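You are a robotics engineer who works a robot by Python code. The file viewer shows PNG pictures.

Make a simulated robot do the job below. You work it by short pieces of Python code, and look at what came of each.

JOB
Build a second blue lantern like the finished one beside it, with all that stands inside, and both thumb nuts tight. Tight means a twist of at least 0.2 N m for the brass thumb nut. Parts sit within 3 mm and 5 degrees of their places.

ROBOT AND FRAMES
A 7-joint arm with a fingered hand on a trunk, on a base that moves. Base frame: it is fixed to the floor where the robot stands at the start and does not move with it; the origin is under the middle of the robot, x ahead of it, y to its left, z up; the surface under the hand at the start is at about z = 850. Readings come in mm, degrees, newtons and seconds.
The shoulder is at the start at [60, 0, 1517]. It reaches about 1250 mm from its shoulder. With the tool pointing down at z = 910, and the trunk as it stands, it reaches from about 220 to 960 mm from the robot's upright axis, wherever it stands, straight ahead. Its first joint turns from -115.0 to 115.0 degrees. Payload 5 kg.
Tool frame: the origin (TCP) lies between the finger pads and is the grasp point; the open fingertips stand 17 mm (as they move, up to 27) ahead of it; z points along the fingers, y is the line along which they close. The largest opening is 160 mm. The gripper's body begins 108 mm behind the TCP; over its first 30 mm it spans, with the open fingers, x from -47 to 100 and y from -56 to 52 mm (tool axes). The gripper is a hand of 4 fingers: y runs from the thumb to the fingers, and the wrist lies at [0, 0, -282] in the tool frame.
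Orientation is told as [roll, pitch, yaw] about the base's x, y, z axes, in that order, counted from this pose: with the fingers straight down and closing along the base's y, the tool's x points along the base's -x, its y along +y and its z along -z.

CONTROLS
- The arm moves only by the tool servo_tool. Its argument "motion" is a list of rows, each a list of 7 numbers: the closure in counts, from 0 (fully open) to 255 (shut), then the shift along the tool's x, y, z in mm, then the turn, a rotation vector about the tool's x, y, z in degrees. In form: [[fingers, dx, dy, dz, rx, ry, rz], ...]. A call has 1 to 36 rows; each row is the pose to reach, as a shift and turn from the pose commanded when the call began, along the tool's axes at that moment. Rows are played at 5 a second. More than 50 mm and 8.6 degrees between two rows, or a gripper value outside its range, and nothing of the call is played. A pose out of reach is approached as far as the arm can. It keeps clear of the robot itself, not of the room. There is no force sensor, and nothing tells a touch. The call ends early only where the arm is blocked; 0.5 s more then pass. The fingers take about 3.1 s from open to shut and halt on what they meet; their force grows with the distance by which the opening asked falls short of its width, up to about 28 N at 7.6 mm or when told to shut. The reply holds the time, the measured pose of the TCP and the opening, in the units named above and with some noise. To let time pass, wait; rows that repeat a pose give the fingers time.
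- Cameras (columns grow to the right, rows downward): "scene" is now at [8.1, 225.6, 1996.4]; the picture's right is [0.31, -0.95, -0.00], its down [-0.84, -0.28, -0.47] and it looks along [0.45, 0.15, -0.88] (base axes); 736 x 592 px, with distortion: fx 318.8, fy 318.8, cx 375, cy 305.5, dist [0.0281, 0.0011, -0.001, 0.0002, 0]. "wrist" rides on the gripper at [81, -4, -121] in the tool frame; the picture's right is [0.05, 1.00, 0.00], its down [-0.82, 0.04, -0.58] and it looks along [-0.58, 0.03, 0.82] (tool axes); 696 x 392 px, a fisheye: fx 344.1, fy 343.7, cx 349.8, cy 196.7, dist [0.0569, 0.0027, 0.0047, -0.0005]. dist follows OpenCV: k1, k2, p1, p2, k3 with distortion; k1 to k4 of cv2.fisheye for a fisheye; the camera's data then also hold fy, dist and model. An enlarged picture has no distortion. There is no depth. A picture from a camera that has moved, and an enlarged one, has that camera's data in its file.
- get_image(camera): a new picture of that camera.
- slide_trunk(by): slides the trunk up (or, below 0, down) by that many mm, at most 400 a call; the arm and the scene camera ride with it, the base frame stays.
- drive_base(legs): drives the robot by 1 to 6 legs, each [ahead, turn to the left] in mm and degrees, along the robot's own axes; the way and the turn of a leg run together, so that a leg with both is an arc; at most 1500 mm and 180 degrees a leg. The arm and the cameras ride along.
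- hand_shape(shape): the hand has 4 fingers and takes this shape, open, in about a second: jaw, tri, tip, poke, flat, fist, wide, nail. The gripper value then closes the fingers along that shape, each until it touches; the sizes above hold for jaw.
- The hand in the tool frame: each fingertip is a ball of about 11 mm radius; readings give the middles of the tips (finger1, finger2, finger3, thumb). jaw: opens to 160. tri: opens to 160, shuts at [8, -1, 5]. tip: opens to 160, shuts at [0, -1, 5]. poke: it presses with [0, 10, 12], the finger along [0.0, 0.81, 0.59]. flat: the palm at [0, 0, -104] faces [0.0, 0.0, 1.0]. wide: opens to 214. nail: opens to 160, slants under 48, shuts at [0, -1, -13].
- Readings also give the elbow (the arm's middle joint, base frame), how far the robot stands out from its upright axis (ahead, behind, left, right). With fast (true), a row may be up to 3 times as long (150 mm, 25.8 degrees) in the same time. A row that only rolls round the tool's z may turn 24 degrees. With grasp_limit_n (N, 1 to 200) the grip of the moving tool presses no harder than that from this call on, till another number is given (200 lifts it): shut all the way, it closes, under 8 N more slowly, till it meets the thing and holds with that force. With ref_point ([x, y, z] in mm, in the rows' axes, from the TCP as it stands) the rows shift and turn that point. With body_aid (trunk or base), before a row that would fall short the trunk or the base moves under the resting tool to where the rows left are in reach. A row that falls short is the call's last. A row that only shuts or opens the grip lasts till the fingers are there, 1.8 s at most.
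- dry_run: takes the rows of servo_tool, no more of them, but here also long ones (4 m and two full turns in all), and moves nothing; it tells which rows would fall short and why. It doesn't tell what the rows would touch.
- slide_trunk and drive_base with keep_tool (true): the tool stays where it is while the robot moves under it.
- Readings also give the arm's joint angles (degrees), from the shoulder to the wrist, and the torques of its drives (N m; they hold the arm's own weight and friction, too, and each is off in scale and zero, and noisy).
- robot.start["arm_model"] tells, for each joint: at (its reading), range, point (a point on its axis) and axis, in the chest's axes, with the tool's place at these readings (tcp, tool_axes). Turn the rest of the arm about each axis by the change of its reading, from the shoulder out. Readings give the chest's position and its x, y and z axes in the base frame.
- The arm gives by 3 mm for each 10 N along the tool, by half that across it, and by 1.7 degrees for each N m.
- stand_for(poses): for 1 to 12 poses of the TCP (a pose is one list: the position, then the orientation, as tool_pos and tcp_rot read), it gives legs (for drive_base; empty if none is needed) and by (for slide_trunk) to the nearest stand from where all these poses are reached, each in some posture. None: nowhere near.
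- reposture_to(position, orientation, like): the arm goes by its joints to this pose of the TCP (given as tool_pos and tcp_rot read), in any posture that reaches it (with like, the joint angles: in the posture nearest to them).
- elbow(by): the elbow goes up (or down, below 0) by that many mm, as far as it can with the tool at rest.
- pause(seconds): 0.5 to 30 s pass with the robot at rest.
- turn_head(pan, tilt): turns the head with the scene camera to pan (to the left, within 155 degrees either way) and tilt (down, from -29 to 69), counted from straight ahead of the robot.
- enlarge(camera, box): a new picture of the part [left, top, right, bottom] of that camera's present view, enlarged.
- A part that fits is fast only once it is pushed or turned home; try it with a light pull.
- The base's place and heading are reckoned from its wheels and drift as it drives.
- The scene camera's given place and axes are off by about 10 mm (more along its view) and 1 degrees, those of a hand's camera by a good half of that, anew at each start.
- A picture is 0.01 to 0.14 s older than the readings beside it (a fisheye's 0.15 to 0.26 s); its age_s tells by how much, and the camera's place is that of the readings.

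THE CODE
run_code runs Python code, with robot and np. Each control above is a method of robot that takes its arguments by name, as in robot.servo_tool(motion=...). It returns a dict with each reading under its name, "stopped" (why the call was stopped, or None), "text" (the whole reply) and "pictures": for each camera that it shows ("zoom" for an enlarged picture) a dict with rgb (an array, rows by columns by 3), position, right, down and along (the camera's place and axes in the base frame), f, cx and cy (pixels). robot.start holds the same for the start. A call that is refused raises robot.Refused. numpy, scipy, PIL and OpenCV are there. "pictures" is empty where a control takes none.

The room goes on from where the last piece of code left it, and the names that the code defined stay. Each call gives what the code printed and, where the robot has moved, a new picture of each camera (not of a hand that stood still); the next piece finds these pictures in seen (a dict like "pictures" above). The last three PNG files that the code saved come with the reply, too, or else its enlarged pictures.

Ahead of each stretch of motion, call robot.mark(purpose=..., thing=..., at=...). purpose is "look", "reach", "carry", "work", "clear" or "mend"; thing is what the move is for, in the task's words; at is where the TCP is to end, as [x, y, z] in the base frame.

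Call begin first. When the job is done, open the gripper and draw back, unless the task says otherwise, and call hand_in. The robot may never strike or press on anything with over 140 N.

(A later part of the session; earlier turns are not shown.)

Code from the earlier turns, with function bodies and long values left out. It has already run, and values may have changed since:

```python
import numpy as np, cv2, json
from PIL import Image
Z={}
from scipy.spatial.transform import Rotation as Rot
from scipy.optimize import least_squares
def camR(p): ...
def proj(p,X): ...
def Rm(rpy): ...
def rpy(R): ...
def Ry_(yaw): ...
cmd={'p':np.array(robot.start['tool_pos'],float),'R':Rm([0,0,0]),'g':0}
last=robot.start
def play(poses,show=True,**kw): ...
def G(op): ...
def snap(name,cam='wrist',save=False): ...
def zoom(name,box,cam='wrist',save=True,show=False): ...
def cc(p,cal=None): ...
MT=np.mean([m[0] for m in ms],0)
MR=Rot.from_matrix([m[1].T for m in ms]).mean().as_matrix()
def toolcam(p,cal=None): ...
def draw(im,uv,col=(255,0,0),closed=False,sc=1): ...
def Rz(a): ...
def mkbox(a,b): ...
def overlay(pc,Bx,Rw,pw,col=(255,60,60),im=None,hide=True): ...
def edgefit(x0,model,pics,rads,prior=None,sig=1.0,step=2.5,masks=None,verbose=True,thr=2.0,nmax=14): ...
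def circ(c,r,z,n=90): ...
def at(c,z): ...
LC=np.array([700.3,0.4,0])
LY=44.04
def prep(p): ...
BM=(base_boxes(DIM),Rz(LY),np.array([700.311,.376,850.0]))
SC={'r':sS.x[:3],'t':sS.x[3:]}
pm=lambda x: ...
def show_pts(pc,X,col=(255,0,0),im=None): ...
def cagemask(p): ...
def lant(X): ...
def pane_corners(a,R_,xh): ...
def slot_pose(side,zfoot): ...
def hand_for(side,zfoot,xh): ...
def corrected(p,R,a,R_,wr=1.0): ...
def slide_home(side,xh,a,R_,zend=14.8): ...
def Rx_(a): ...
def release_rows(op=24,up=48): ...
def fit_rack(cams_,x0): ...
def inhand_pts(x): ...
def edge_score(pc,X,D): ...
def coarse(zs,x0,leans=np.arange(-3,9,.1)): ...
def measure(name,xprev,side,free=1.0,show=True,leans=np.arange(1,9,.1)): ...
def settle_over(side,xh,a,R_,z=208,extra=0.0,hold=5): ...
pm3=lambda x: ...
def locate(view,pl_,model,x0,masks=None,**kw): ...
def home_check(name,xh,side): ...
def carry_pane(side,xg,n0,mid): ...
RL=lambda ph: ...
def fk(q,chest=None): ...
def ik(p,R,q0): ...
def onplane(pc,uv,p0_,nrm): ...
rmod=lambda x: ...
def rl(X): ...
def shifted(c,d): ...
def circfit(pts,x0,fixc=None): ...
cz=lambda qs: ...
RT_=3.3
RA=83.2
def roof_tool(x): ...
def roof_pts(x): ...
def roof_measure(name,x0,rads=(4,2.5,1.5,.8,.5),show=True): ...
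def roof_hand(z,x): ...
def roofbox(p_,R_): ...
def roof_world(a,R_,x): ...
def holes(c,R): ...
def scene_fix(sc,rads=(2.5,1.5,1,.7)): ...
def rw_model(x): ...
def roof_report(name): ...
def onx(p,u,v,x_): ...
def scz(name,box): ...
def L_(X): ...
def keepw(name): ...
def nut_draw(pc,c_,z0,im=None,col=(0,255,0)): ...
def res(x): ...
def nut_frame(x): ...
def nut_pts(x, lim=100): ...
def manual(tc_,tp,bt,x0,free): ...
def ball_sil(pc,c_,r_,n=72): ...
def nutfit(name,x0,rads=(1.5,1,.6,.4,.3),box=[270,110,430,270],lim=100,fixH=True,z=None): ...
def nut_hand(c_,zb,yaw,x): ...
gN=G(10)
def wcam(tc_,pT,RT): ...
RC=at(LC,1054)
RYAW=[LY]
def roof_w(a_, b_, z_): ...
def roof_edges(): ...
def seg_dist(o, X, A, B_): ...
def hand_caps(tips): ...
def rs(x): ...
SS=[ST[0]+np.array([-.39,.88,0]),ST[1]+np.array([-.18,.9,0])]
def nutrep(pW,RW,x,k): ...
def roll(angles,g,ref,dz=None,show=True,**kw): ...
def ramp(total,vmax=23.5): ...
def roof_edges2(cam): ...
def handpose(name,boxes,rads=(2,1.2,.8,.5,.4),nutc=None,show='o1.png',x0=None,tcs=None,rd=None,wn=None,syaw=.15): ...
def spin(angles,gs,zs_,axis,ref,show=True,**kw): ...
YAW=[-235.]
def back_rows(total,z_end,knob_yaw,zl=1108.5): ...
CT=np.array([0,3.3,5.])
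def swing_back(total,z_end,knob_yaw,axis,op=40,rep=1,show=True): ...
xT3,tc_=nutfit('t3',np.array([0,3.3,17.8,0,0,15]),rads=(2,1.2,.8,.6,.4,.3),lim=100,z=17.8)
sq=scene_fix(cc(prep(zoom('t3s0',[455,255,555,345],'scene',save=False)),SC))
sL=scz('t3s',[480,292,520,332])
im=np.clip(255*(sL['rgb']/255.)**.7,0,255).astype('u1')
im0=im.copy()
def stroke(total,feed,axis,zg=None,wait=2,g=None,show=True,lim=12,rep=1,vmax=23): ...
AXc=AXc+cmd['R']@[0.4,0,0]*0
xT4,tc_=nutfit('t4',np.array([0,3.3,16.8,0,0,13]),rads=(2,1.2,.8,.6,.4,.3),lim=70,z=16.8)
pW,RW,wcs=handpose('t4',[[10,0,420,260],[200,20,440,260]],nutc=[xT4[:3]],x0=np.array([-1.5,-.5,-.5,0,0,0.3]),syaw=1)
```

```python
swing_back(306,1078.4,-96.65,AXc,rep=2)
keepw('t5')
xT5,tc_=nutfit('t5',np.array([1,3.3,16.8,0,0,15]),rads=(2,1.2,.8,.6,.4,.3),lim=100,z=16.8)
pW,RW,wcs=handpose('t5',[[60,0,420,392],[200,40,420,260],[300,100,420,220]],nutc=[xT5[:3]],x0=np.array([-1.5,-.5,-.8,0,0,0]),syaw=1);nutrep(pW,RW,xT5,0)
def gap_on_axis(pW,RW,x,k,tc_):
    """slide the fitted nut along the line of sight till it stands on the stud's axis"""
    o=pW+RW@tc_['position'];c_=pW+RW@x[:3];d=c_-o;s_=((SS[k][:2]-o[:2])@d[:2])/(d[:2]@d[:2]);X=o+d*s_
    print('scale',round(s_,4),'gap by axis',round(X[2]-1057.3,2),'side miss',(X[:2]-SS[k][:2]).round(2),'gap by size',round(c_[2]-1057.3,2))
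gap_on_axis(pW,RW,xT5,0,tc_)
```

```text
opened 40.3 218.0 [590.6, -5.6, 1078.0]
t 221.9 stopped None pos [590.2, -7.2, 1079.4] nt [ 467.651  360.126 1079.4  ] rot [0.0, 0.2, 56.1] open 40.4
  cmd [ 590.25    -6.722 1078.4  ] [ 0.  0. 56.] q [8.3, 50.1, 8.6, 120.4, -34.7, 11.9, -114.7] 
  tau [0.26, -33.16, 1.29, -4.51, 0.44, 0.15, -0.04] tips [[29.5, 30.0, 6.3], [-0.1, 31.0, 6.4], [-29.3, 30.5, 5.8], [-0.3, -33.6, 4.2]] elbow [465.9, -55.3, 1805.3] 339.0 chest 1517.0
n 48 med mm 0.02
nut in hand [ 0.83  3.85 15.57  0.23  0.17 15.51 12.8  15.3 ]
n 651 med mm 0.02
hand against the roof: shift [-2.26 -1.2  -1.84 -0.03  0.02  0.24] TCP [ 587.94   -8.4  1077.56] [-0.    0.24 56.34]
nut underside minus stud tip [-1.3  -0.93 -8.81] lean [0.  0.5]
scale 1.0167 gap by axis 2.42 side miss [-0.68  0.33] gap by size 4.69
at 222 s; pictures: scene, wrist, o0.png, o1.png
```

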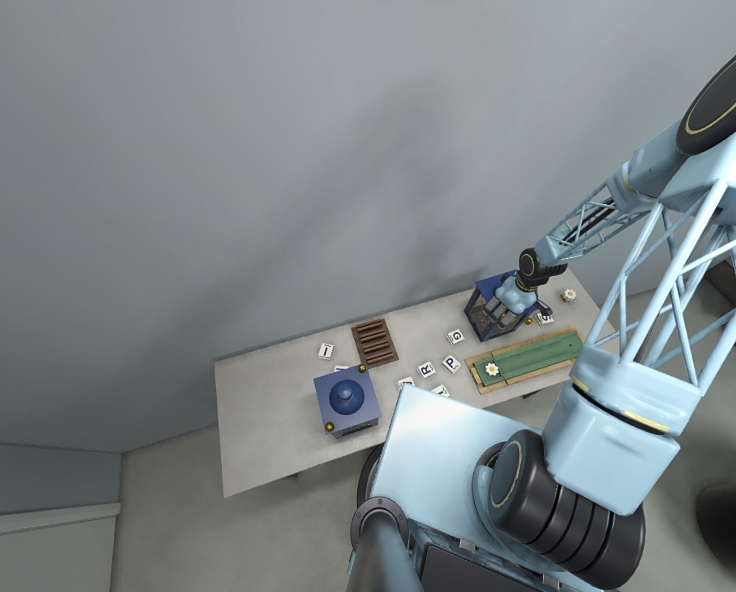

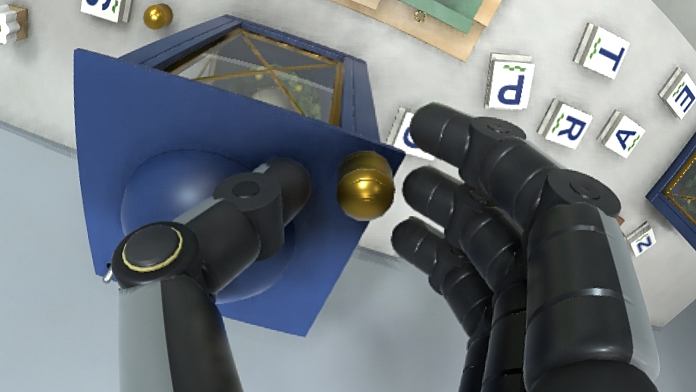

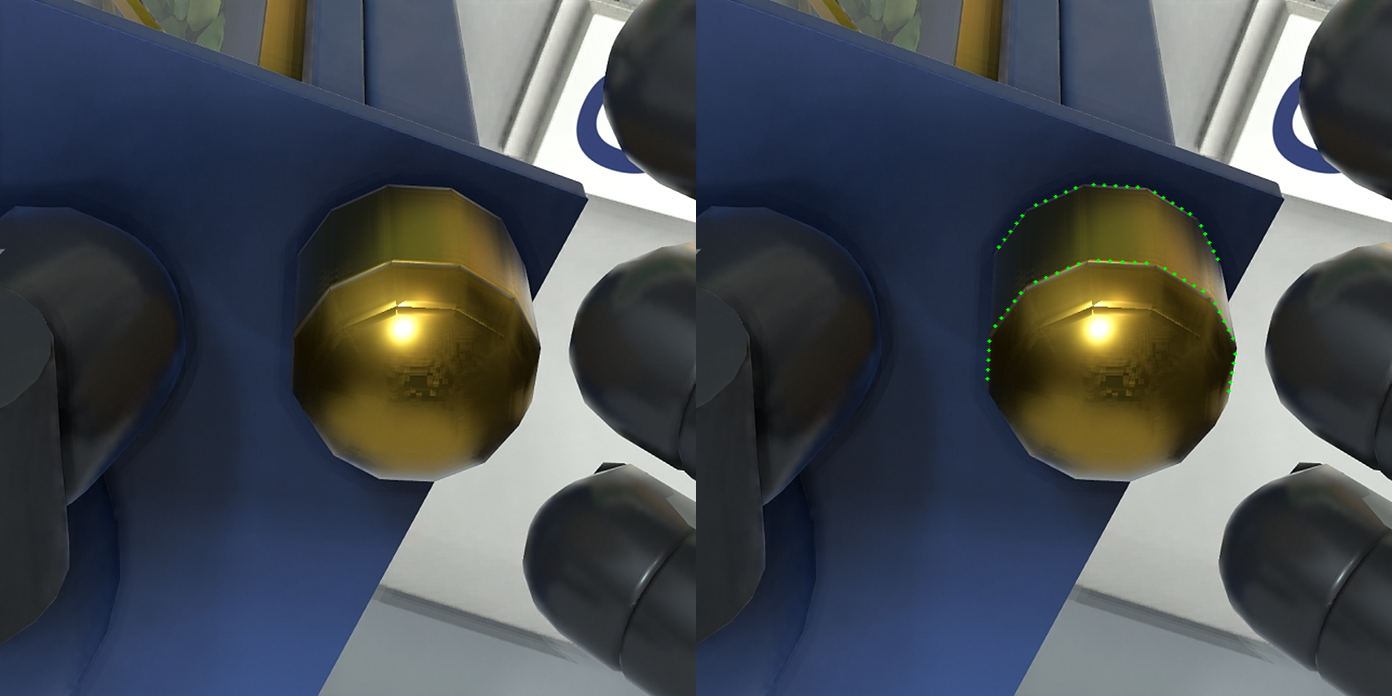

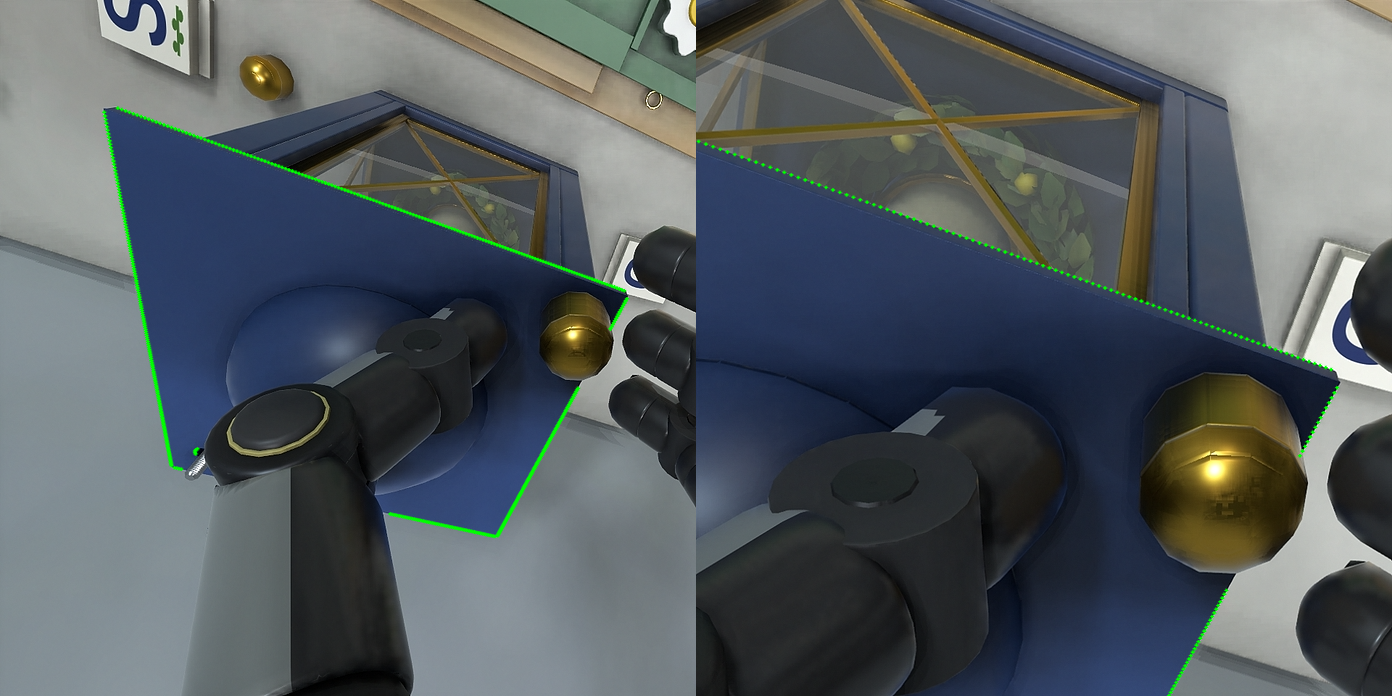

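```python
CNT=[5]
def after_stroke(k,boxes):
    CNT[0]+=1;nm='t%d'%CNT[0];keepw(nm)
    x,tc_=nutfit(nm,np.array([0.3,4,17,0,0,12]),rads=(2.5,1.5,1,.6,.4,.3),lim=70,z=17)
    return x,last['joint torques'][6]
def after_back(k,boxes,wn=None):
    CNT[0]+=1;nm='t%d'%CNT[0];keepw(nm)
    x,tc_=nutfit(nm,np.array([1,3.5,16.8,0,0,15]),rads=(2.5,1.5,1,.6,.4,.3),lim=100,z=16.8)
    pW,RW,wcs=handpose(nm,boxes,nutc=[x[:3]],x0=np.array([-2,-1,-1,0,0,0.2]),syaw=1,wn=wn);gap_on_axis(pW,RW,x,k,tc_);return x
BX0=[[60,0,420,392],[200,40,420,260],[300,100,420,220]]
for zg in (1078.4,1078.2):
    stroke(YAW[0]+250,0.85,AXc,zg=zg,wait=3,rep=1)
    x,tq7=after_stroke(0,None)
    if not(5<x[5]<20) or abs(tq7-.07)>.15: print('check');break
    A=300+((15-x[5]+15)%30-15);A=min(A,307)
    swing_back(A,zg-0.2,-96.65,AXc,rep=2)
    after_back(0,BX0)
```

```text
t 227.3 stopped None pos [590.2, -4.9, 1078.5] nt [ 469.032  358.286 1078.5  ] rot [0.0, 0.2, 109.5] open 15.9
  cmd [ 590.616   -3.748 1077.55 ] [  0.   0. 110.] q [-30.2, 57.7, -35.7, 120.5, 77.3, 30.2, 94.3] 
  tau [0.21, -31.35, -10.18, -3.79, 0.51, -0.8, 0.13] tips [[30.7, 12.2, 4.7], [-0.2, 24.8, 8.9], [-29.9, 13.2, 3.8], [0.2, -19.5, 2.7]] elbow [455.5, 201.5, 1752.6] 485.0 chest 1515.8
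n 38 med mm 0.02
nut in hand [-0.04  4.25 16.86 -0.06  0.53 14.07 12.8  15.3 ]
opened 43.0 229.0 [590.7, -4.9, 1078.2]
t 232.4 stopped None pos [590.0, -7.9, 1079.3] nt [ 467.071  360.565 1079.3  ] rot [-0.1, 0.0, 51.4] open 39.5
  cmd [ 590.077   -6.956 1078.2  ] [ 0.    0.   50.93] q [7.5, 50.1, 7.7, 120.5, -32.5, 11.3, -111.8] 
  tau [-0.54, -33.46, 0.28, -3.93, 0.36, -0.07, 0.05] tips [[29.9, 30.5, 6.2], [0.6, 31.3, 6.8], [-30.4, 30.1, 5.8], [0.2, -31.8, 4.0]] elbow [468.6, -48.0, 1805.2] 346.0 chest 1517.7
n 47 med mm 0.02
nut in hand [ 0.57  4.25 15.95 -0.07  0.48 15.67 12.8  15.3 ]
n 668 med mm 0.02
hand against the roof: shift [-2.51 -1.64 -1.43 -0.13  0.12  0.03] TCP [ 587.49   -9.54 1077.87] [-0.09  0.18 51.43]
scale 1.0239 gap by axis 1.37 side miss [-0.7   0.42] gap by size 4.62
t 237.8 stopped None pos [584.1, -3.7, 1079.2] nt [ 464.874  353.664 1079.2  ] rot [0.1, 0.1, 110.0] open 9.4
  cmd [ 590.616   -3.748 1077.35 ] [  0.   0. 110.] q [-29.9, 57.6, -35.2, 120.9, 77.5, 29.8, 93.5] 
  tau [1.7, -36.87, -13.18, -14.68, 2.77, -2.9, 0.19] tips [[30.2, 16.3, 6.2], [0.3, 20.7, 8.0], [-29.7, 10.8, 5.4], [0.9, -18.0, 4.1]] elbow [455.9, 199.1, 1759.7] 484.0 chest 1518.4
n 10 med mm 0.0
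nut in hand [-4.05  1.2  17.02  6.28 -5.78 33.29 12.8  15.3 ]
check
at 238 s; pictures: scene, wrist, o1.png, o0.png
```

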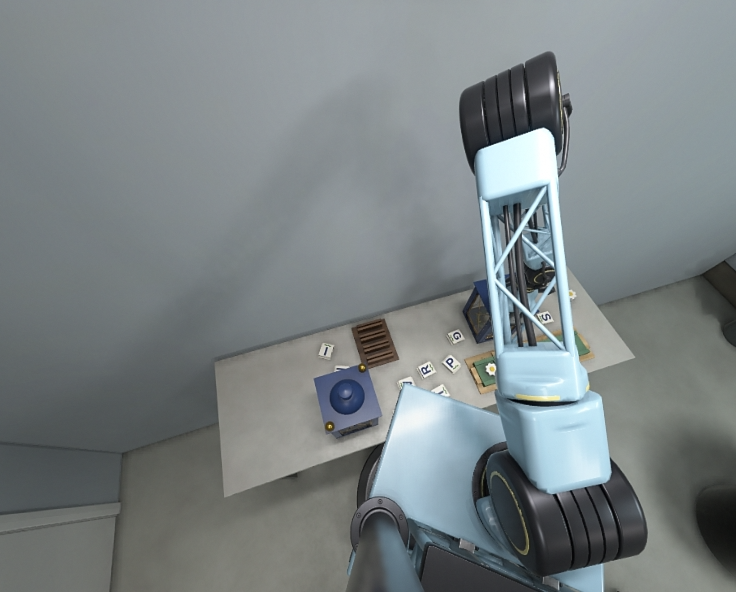

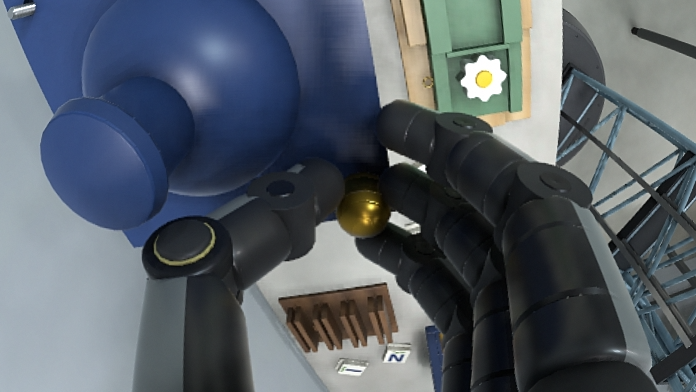

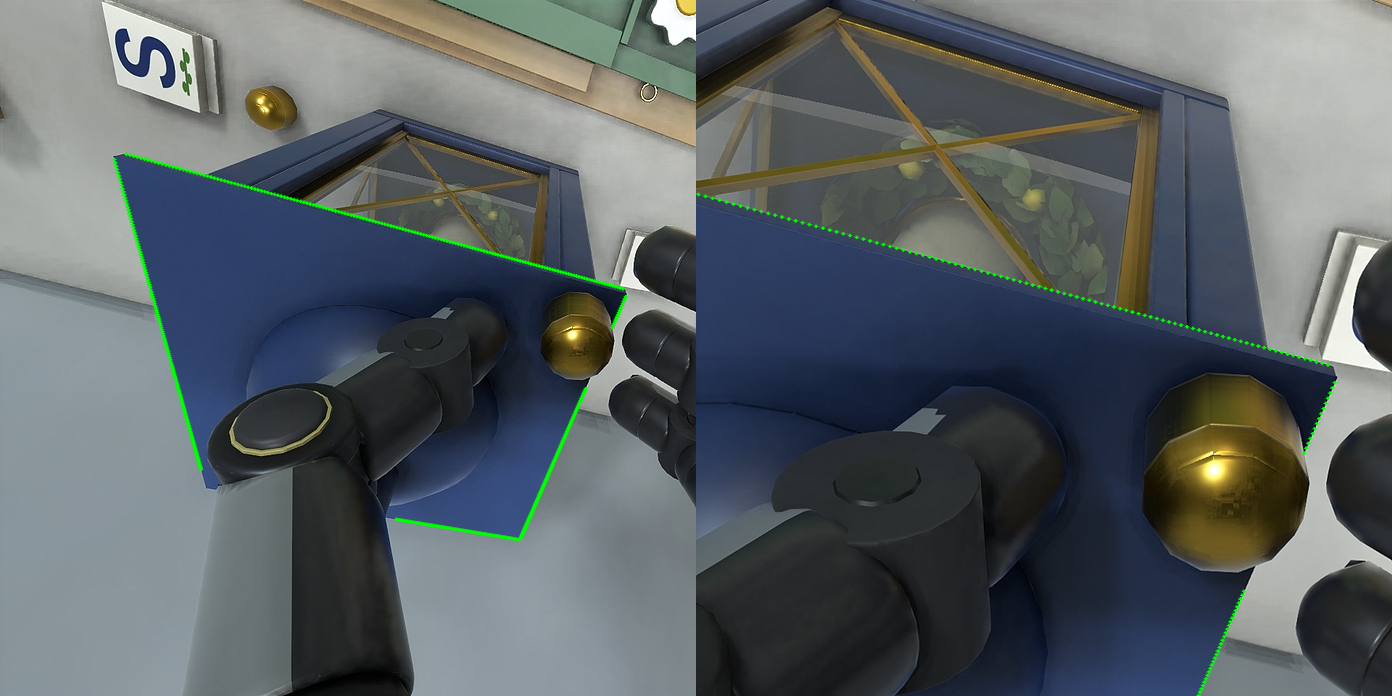

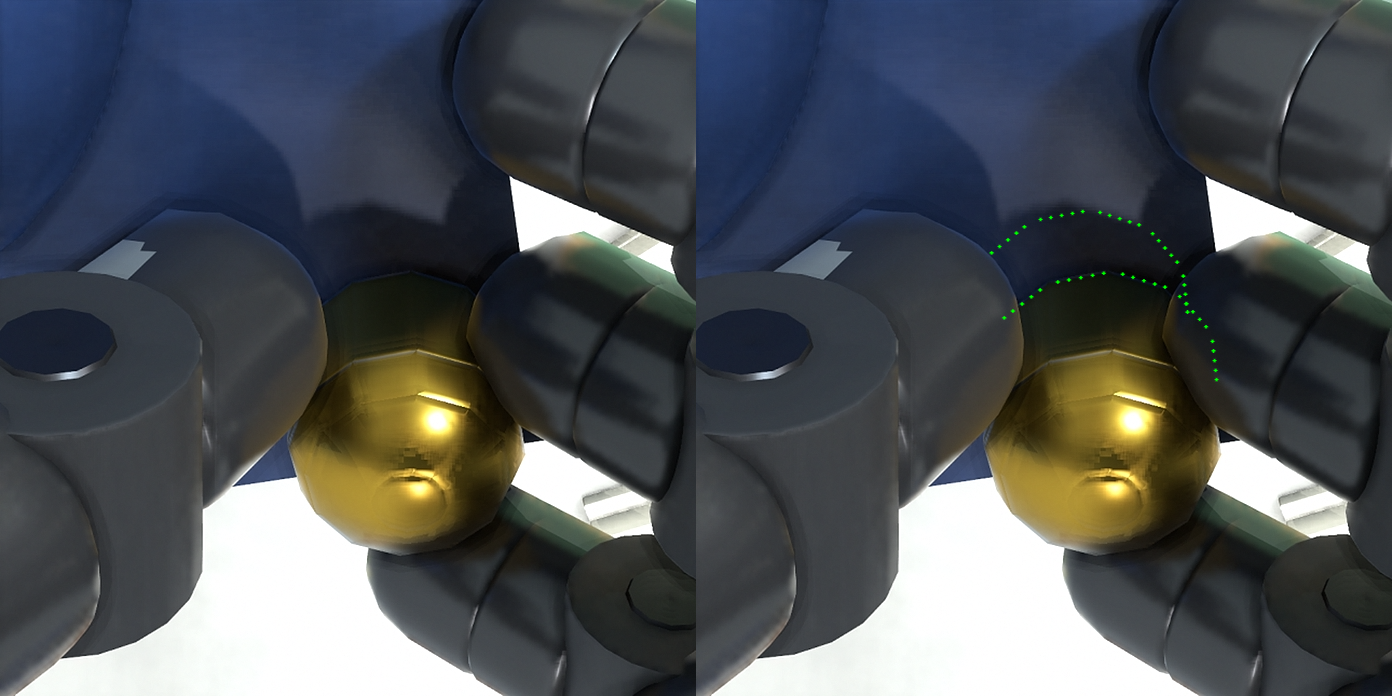

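```python
sL=scz('t8s',[445,262,565,360]);im=overlay(sL,BM[0],BM[1],BM[2],col=(0,255,0))
draw(im,proj(sL,np.array([roof_w(a_,b_,RT_) for a_,b_ in((RA,RA),(RA,-RA),(-RA,-RA),(-RA,RA),(RA,RA))])),(255,255,0))
Image.fromarray(np.hstack([sL['rgb'],im])).save('o0.png')
pT=np.array(last['tool_pos']);RT=Rm(last['tcp_rot'])
za=toolcam(prep(zoom('t8a',[10,0,420,300],save=False)));Xr,Dr=roof_edges2(pT+RT@za['position'])
Image.fromarray(show_pts(wcam(za,pT,RT),Xr,(0,255,0))).save('o1.png')
print(last['text'])
```

```text
time: 237.8
tool_pos: [584.1, -3.7, 1079.2]
tcp_rot: [0.1, 0.1, 110.0]
opening: 9.4
shape: jaw
fingertips: [[30.2, 16.3, 6.2], [0.3, 20.7, 8.0], [-29.7, 10.8, 5.4], [0.9, -18.0, 4.1]]
joint angles: [-29.9, 57.6, -35.2, 120.9, 77.5, 29.8, 93.5]
joint torques: [1.7, -36.87, -13.18, -14.68, 2.77, -2.9, 0.19]
elbow: [455.9, 199.1, 1759.7]
joints allow a turn about the tool's z of: [80.0, -360.0]
trunk travel left (down, up): [-872.0, 118.0]
robot x, y, heading: [0.8, 3.4, 0.1]
stands out: [659.0, 310.0, 359.0, 350.0]
chest position: [-1.9, 1.0, 1518.4]
chest axes: [[1.0, 0.0007, 0.0013], [-0.0007, 1.0, -0.0004], [-0.0013, 0.0004, 1.0]]
head pan, tilt: [18.2, 61.9]
at 239 s; pictures: o0.png, o1.png
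```

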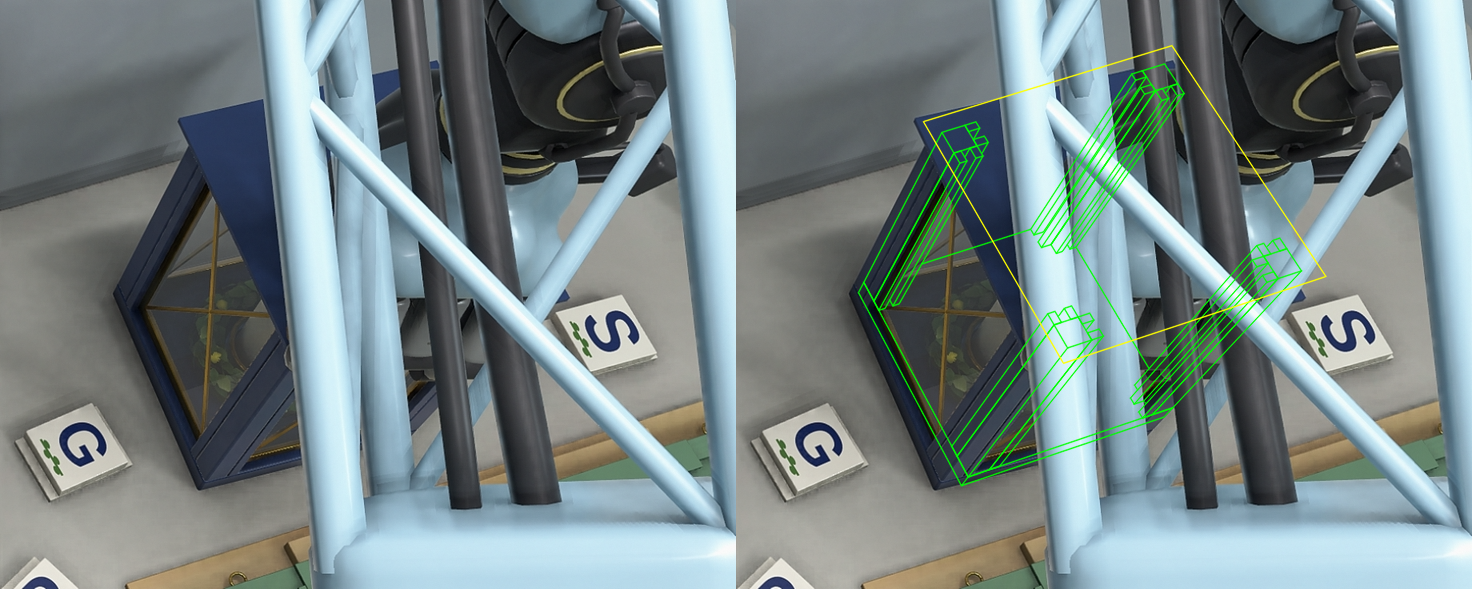

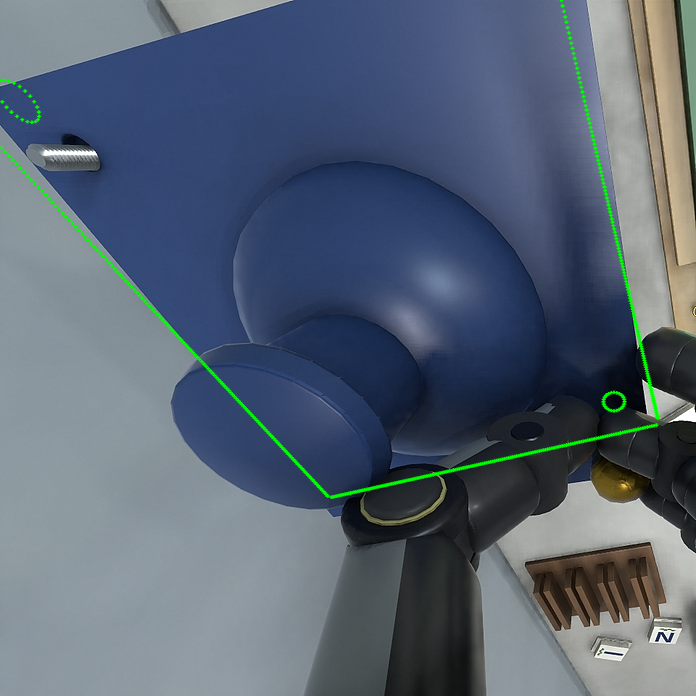

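```python
w_=snap('t8w2');Image.fromarray(w_['rgb']).save('o2.png')
zq=zoom('t8q',[270,130,450,310],save=False);Image.fromarray(zq['rgb']).save('o1.png')
sL=scz('t8s',[445,262,565,360]);im=overlay(sL,BM[0],BM[1],BM[2],col=(0,255,0))
draw(im,proj(sL,np.array([roof_w(a_,b_,RT_) for a_,b_ in((RA,RA),(RA,-RA),(-RA,-RA),(-RA,RA),(RA,RA))])),(255,255,0))
Image.fromarray(np.hstack([sL['rgb'],im])).save('o0.png')
R_=camR(w_)@MR.T;print('TCP from the picture file',np.array(w_['position'])-R_@MT,rpy(R_))
```

```text
TCP from the picture file [ 587.065   -9.631 1079.539] [  0.356  -0.073 109.772]
at 239 s; pictures: o2.png, o1.png, o0.png
```

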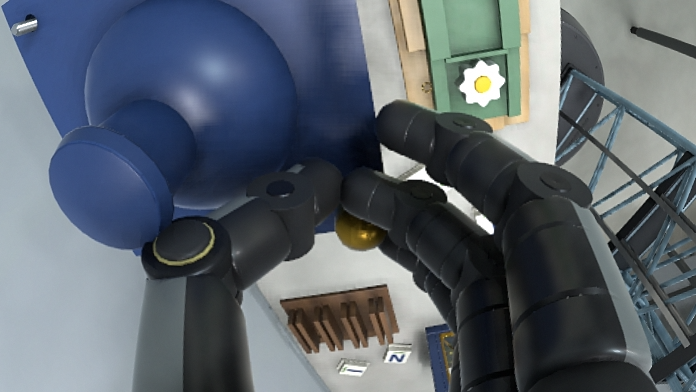

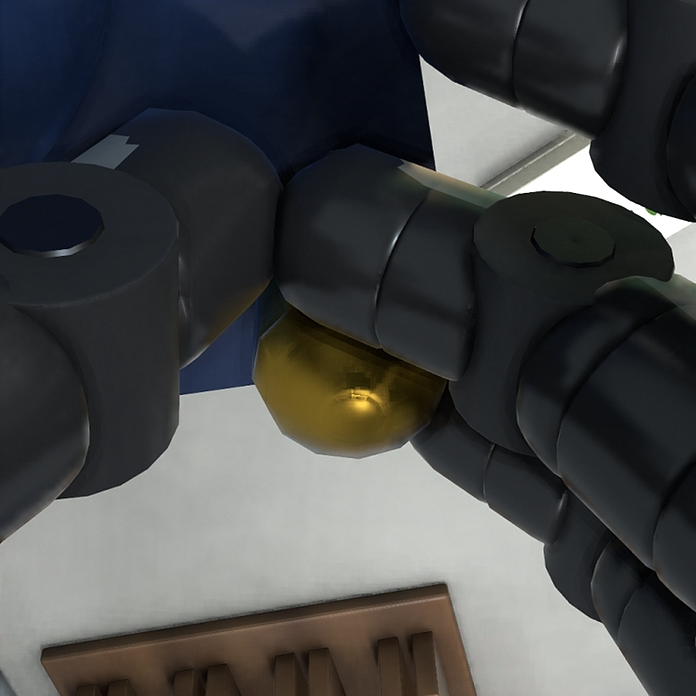

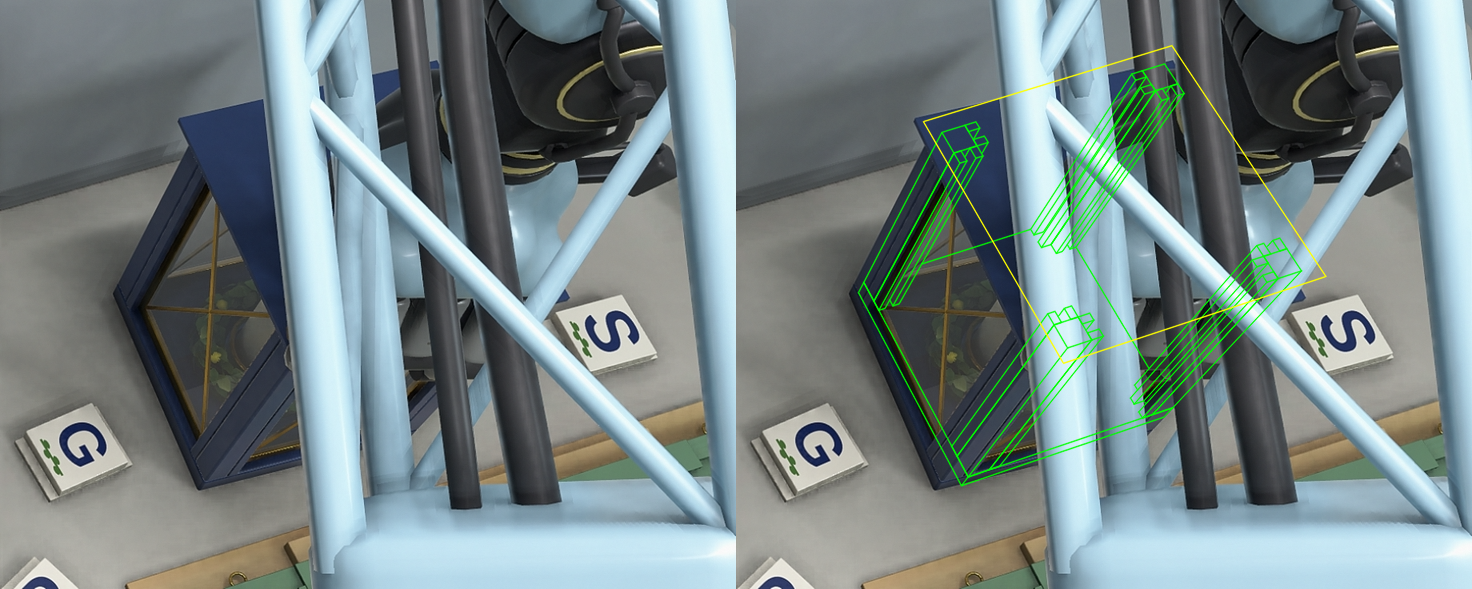

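```python
def lpose(x): return Rot.from_euler('xyz',x[3:6],degrees=True).as_matrix(),x[:3]
def lpt(x,a_,b_,z_): R_,p_=lpose(x);return p_+R_@[a_,-b_,z_]
ROOFB=[mkbox([-RA,-RA,205],[RA,RA,208.3])]
print(BM[0][0])
obs_=[((179,119),(RA,-RA,208.3)),((114,293),(75,-75,12)),((198,489),(-75,-75,0)),((569,296),(-RA,RA,208.3)),((437,61),(RA,RA,208.3))]
def rs(x): return np.r_[np.concatenate([proj(sL,lpt(x,*q))[0]-uv for uv,q in obs_[:4]]),x[3:5]/1.,(x[2]-849)/.5]
s_=least_squares(rs,[672,-10,849,0,0,33],loss='soft_l1');print(s_.x,s_.fun.round(1))
sB=scz('t8s2',[455,275,505,345])
mdl=lambda x:(list(BM[0])+ROOFB,*lpose(x))
def smask(pc):
    def m(uv,X):
        u=np.clip(uv.round().astype(int),0,[pc['rgb'].shape[1]-1,pc['rgb'].shape[0]-1]);g_=pc['rgb'].astype(int);arm=(g_[...,1]>g_[...,0]+14)&(g_[...,1]>110)
        arm=cv2.dilate(arm.astype('u1'),np.ones((13,13),'u1'))>0
        return ~arm[u[:,1],u[:,0]]&((X[:,1]>52)|(X[:,2]>204))&((X[:,1]>70)|(X[:,0]>70)|(X[:,0]<-70))
    return m
xL=edgefit(s_.x,mdl,[lambda x:sL,lambda x:sB],[2.5,1.5,1,.7],masks=[smask(sL),smask(sB)],nmax=25,prior=lambda x:np.r_[x[3:5]/1.,(x[2]-849)/1.]);print(xL)
Image.fromarray(np.hstack([overlay(sL,*mdl(xL),col=(0,255,0)),overlay(sB,*mdl(xL),col=(0,255,0))])).save('o0.png')
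```

```text
(array([-74.554, -74.554,   0.   ]), array([74.554, 74.554, 15.055]))
[669.172  -9.509 848.84    0.654   0.399  34.393] [-2.3 -0.6 -0.2 -8.4  0.3  2.1  1.4  0.4  0.7  0.4 -0.3]
[(270, 0.08), (261, 0.07)]
[668.454 -10.274 848.773   0.617   0.435  33.598]
at 239 s; pictures: o0.png
```

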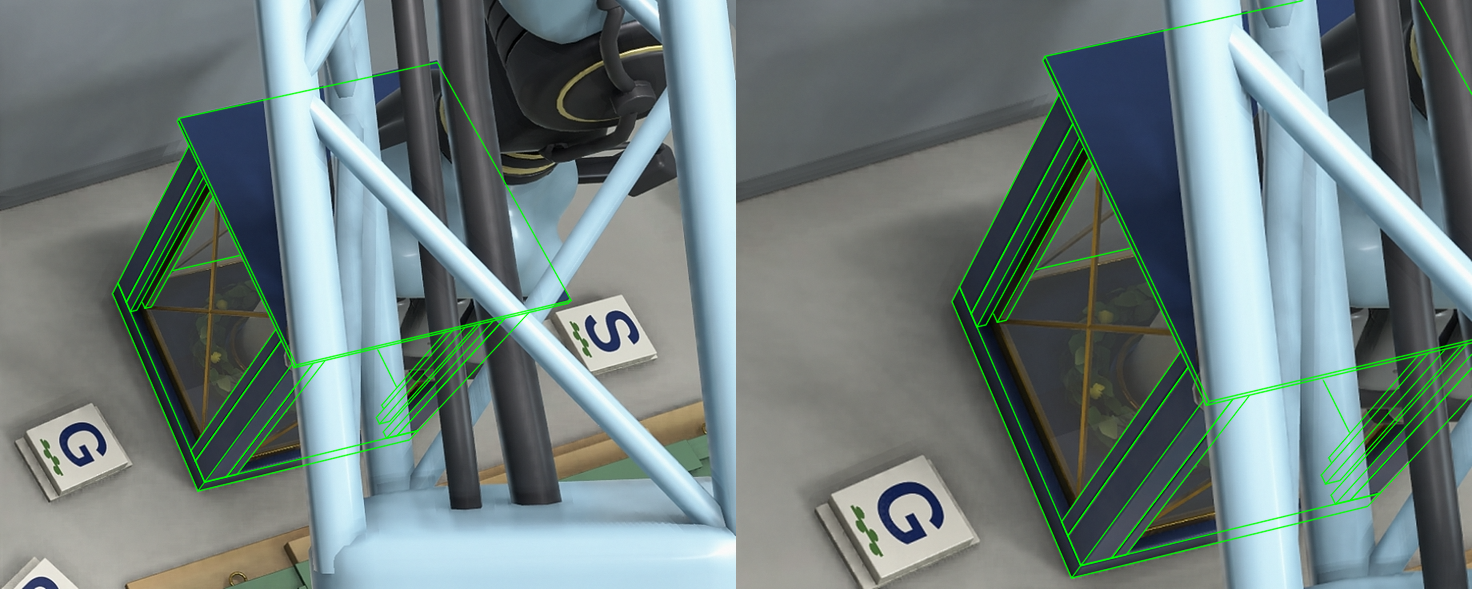

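```python
print([k for k in Z.keys()][:70])
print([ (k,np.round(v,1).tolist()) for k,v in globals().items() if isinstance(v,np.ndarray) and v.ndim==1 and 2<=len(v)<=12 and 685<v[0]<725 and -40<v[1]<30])
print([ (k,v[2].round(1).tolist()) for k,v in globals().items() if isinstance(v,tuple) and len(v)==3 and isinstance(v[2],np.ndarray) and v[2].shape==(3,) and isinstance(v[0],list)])
# wrist view: roof in the tool frame
LCo,LYo,SSo=LC.copy(),LY,[s.copy() for s in SS]
SSr=[Rz(LY).T@(s-at(LC,0)) for s in SS]
def set_roof(c_,yaw):
    global RC,SS
    RC=at(c_,1054);RYAW[0]=yaw;SS=[at(c_,0)+Rz(yaw)@s for s in SSr]
R_,p_=lpose(xL);set_roof(p_+R_@[0,0,205],xL[5]);print(RC,SS)
R_=camR(w_)@MR.T;rd={'tool_pos':np.array(w_['position'])-R_@MT,'tcp_rot':rpy(R_),'fingertips':[[30,16,6],[0,5,6],[-30,16,6],[0,-22,4]]}
pW,RW,wcs=handpose('t8',[[10,0,420,300],[200,20,440,280]],rads=(4,3,2,1.2,.8,.5,.4),nutc=[[-22,1,17]],rd=rd,syaw=1)
print('stud in tool',(at(SS[0],1065)-pW)@RW,'knob top in tool',(RC+[0,0,73.4]-pW)@RW)
```

```text
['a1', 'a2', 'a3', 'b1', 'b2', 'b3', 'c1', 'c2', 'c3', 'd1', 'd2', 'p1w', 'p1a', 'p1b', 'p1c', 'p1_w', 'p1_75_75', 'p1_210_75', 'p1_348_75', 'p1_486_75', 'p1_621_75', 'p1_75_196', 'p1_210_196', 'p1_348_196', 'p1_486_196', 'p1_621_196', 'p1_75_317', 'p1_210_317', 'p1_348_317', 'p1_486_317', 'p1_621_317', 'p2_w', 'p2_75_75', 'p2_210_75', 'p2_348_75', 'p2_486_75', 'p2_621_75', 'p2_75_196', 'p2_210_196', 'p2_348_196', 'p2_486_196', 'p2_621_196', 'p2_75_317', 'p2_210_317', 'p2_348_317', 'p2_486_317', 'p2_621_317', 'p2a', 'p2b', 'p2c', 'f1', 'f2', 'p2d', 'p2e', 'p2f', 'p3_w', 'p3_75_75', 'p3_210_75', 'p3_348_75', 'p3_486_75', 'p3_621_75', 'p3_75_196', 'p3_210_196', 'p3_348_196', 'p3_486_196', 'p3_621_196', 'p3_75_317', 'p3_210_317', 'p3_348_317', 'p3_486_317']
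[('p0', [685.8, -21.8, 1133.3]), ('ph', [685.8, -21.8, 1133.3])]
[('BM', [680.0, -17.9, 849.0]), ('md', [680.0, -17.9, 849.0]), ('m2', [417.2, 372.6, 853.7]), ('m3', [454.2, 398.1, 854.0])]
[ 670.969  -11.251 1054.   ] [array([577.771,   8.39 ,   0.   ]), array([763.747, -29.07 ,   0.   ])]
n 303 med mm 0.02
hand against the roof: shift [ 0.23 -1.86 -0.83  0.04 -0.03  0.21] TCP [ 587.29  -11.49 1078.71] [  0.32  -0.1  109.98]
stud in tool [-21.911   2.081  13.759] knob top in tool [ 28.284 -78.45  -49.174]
at 239 s; pictures: o1.png
```

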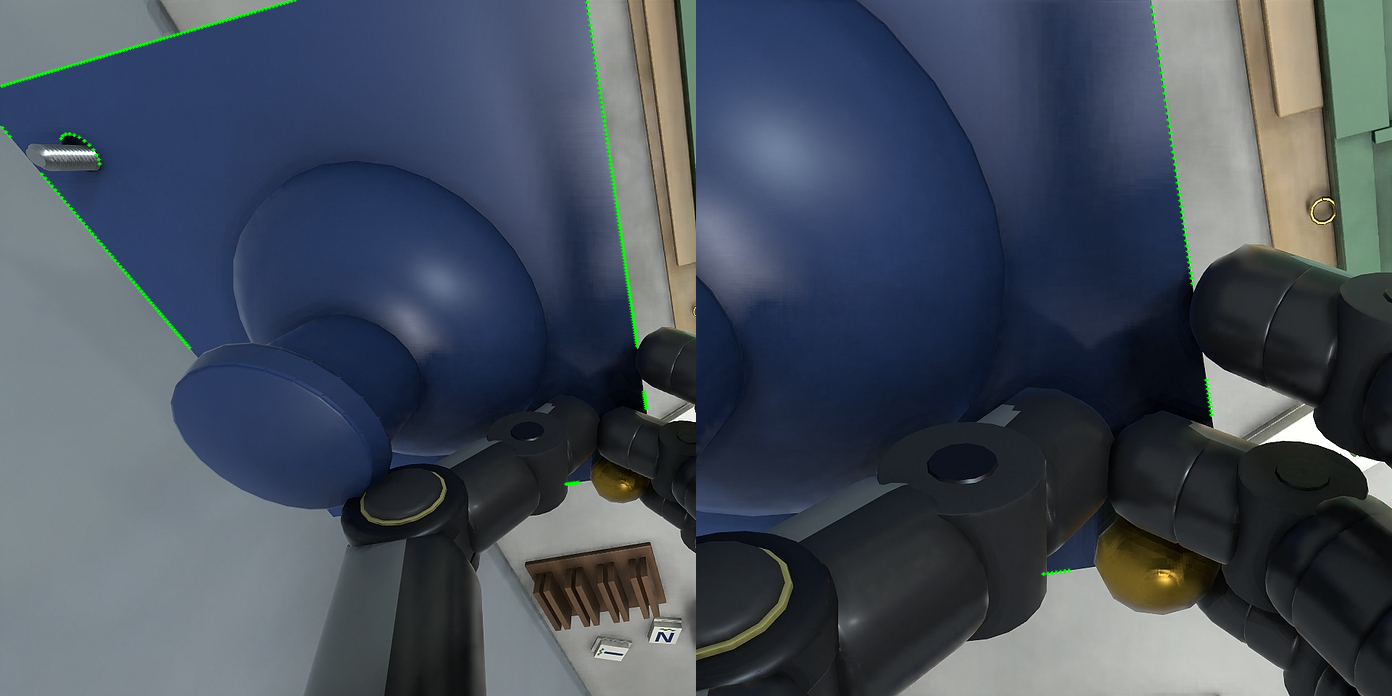

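```python
robot.mark(purpose='mend',thing='brass thumb nut',at=[580.5,12,1079])
R110=Ry_(110);pn0=np.array([587.3,-9.0,1079.0]);AXc=np.array([577.8,10.9,0])
Pp=[(pn0+R110@[0,2,0],R110,G(28)),(pn0+R110@[0,4.5,0],R110,G(30)),(pn0+R110@[0,6,0],R110,G(32)),(pn0+R110@[-1,6,0],R110,G(34)),(pn0+R110@[-4,6,0],R110,G(36))]
for s_,y_ in((.25,113),(.55,118),(.85,123),(1,125),(1,125),(1,125)):
    R_=Ry_(y_);cT=np.array([-17.9,-3.9,0])*(1-s_)+np.array([0,3,0])*s_;Pp.append((at(AXc,1079.3)-R_@cT,R_,G(40)))
print(Pp[4][0],(at(AXc,1079)-Pp[4][0])@R110)
play(Pp);YAW[0]=-235.
keepw('t9')
sL=scz('t9s',[445,262,565,360]);sB=scz('t9s2',[455,275,505,345])
xL=edgefit(xL,mdl,[lambda x:sL,lambda x:sB],[2.5,1.5,1,.7],masks=[smask(sL),smask(sB)],nmax=25,prior=lambda x:np.r_[x[3:5]/1.,(x[2]-849)/1.]);print(xL)
xT9,tc_=nutfit('t9',np.array([1,3.,19,0,0,15]),rads=(3,2.5,1.5,1,.6,.4,.3),lim=100,z=19)
pW,RW,wcs=handpose('t9',[[10,0,420,260],[200,20,440,260],[300,100,420,240]],rads=(4,3,2,1.2,.8,.5,.4),nutc=[xT9[:3]],syaw=1);gap_on_axis(pW,RW,xT9,0,tc_)
```

```text
[ 580.294   -7.293 1079.   ] [-17.949  -3.879   0.   ]
t 241.6 stopped None pos [579.9, 12.5, 1079.2] nt [ 471.242  338.188 1079.2  ] rot [0.1, 0.2, 125.1] open 39.7
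  cmd [ 580.257   12.621 1079.3  ] [  0.   0. 125.] q [-30.1, 56.3, -33.2, 121.9, 77.2, 27.6, 79.4] 
  tau [-0.35, -32.05, -8.75, -2.71, 0.34, -0.16, -0.02] tips [[30.1, 30.5, 6.4], [0.3, 31.8, 5.6], [-29.8, 30.3, 5.9], [-0.3, -33.4, 4.9]] elbow [450.1, 198.7, 1764.8] 479.0 chest 1518.1
[(253, 0.07), (277, 0.07)]
[668.209 -10.632 848.808   0.638   0.405  33.596]
n 50 med mm 0.02
nut in hand [-0.25  3.99 18.38  0.29  0.36  6.53 12.8  15.3 ]
n 349 med mm 0.03
hand against the roof: shift [ 0.22 -3.39 -0.56 -0.08 -0.07  0.19] TCP [ 580.12    9.11 1078.64] [  0.09   0.31 125.29]
scale 1.0045 gap by axis 2.35 side miss [-1.28 -1.2 ] gap by size 2.97
at 242 s; pictures: scene, wrist, o0.png, o1.png
```

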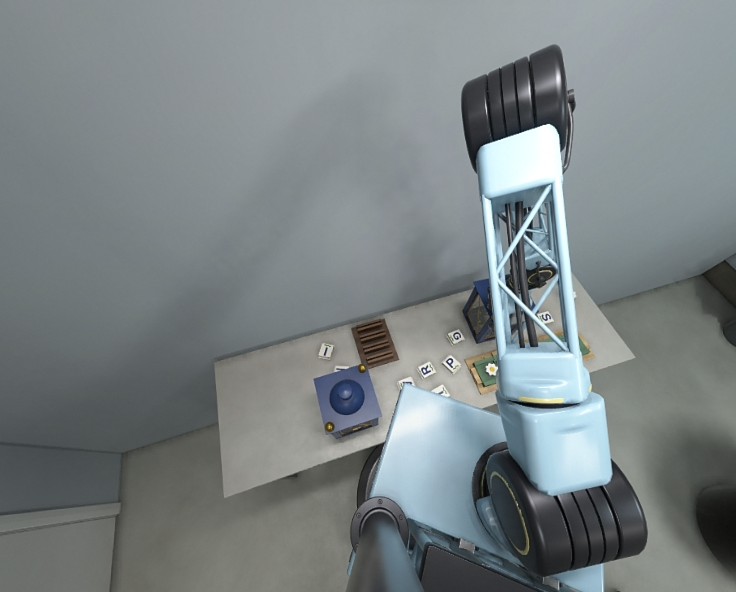

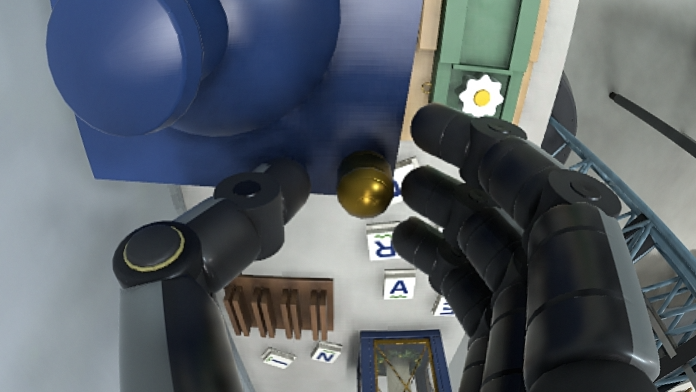

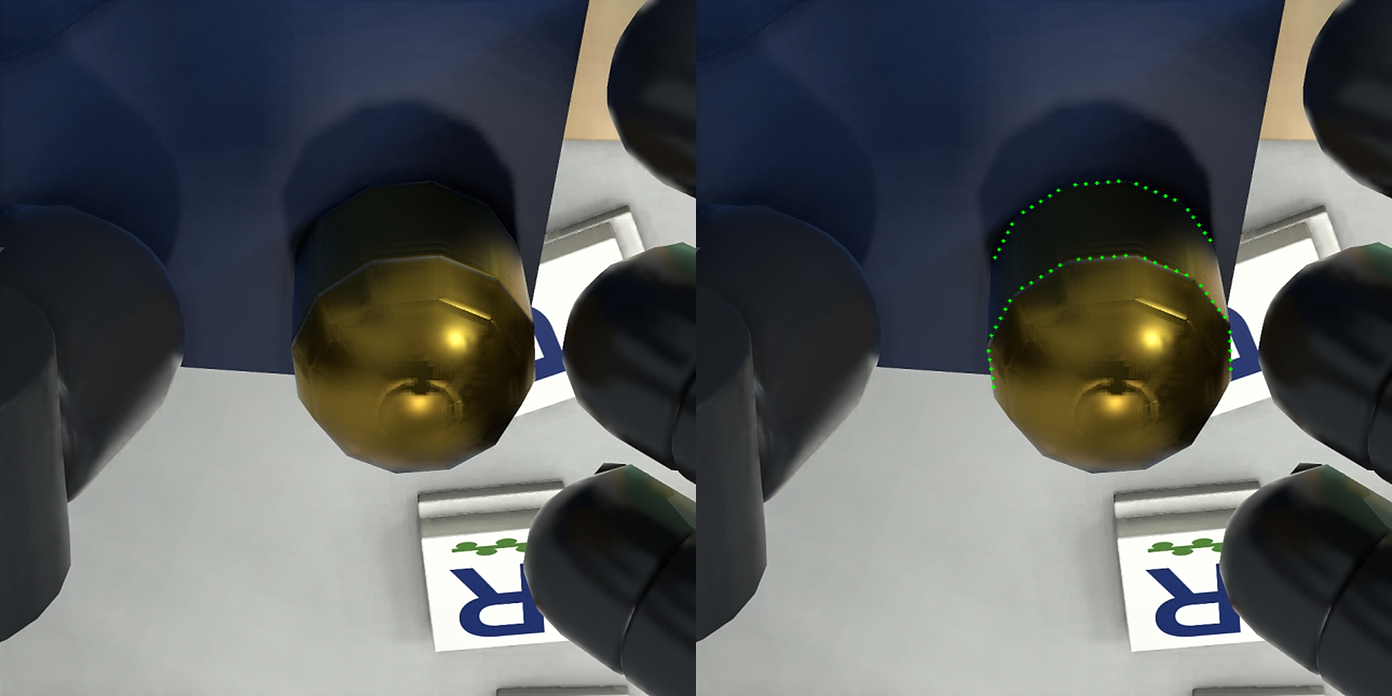

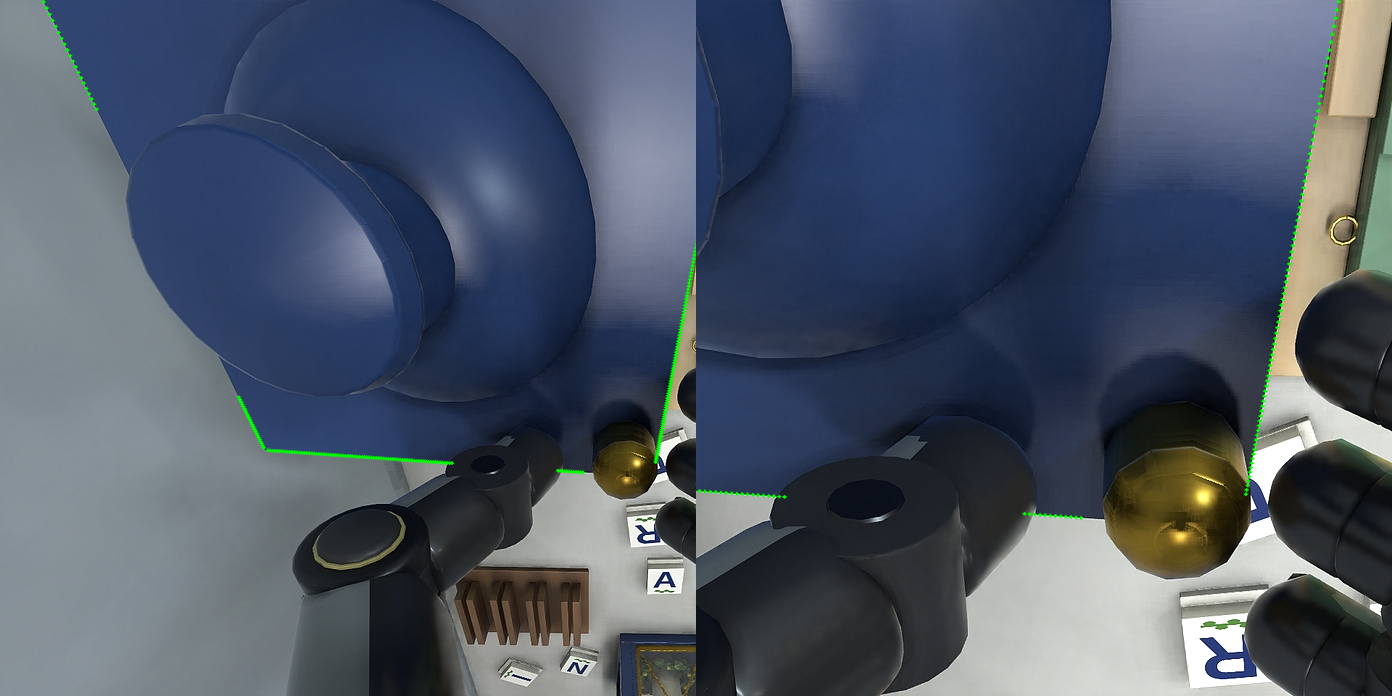

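```python
NR,NH=13.03,15.55
xT9,tc_=nutfit('t9',np.array([-1.7,4.1,20.9,0,0,6.5]),rads=(1,.6,.4,.3),lim=100,z=20.9)
AXc=cmd['p']+cmd['R']@[xT9[0],xT9[1],5];print(AXc)
CT=np.array([0,4.0,5.])
R_=Ry_(133.4);pq=at(AXc,1078.8-5)-R_@CT
robot.mark(purpose='work',thing='brass thumb nut',at=pq.tolist())
play([(pq,R_,G(36)),(pq,R_,G(30))]+[(pq,R_,G(10))]*5,grasp_limit_n=20);YAW[0]=133.4-360
keepw('u1');xU,tc_=nutfit('u1',np.array([0,4,20.4,0,0,15]),rads=(2,1,.6,.4,.3),lim=70,z=20.4)
spin([4,8,10,10,10],[gN]*5,[1078.8]*5,AXc,CT)
keepw('u2');xU2,tc_=nutfit('u2',xU,rads=(2,1,.6,.4,.3),lim=70,z=20.4)
```

```text
n 49 med mm 0.02
nut in hand [-1.69  4.18 20.68  0.29  0.36  6.43 13.03 15.55]
[ 575.861   11.605 1074.3  ]
t 244.0 stopped None pos [578.7, 14.0, 1080.0] nt [ 471.183  336.268 1080.   ] rot [0.2, 0.2, 133.2] open 19.1
  cmd [ 578.768   14.353 1078.8  ] [  0.    0.  133.4] q [-29.4, 55.7, -32.0, 122.0, 76.2, 26.5, 72.2] 
  tau [0.82, -30.34, -8.72, -0.74, -0.16, -0.01, 0.09] tips [[30.4, 11.5, 3.2], [0.1, 24.5, 6.8], [-30.2, 12.5, 2.8], [0.4, -18.2, 2.0]] elbow [447.9, 193.2, 1769.3] 474.0 chest 1518.1
n 37 med mm 0.01
nut in hand [ 0.39  5.19 20.25  0.42  0.6  14.26 13.03 15.55]
t 245.1 stopped None pos [579.9, 12.1, 1081.3] nt [ 471.002  338.508 1081.3  ] rot [0.4, -0.2, 123.7] open 16.6
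  cmd [ 579.201   13.807 1078.8  ] [  0.    0.  123.4] q [-30.6, 56.4, -33.6, 121.8, 76.7, 28.2, 81.5] 
  tau [0.8, -29.84, -8.52, -0.53, -0.2, -0.33, 0.14] tips [[30.0, 10.4, 3.1], [-0.9, 24.9, 8.1], [-29.9, 11.6, 3.5], [0.1, -18.2, 3.2]] elbow [448.4, 201.3, 1762.2] 479.0 chest 1518.0
n 30 med mm 0.01
nut in hand [ 0.81  4.9  20.43  0.39  0.6  14.14 13.03 15.55]
at 245 s; pictures: scene, wrist, o0.png
```

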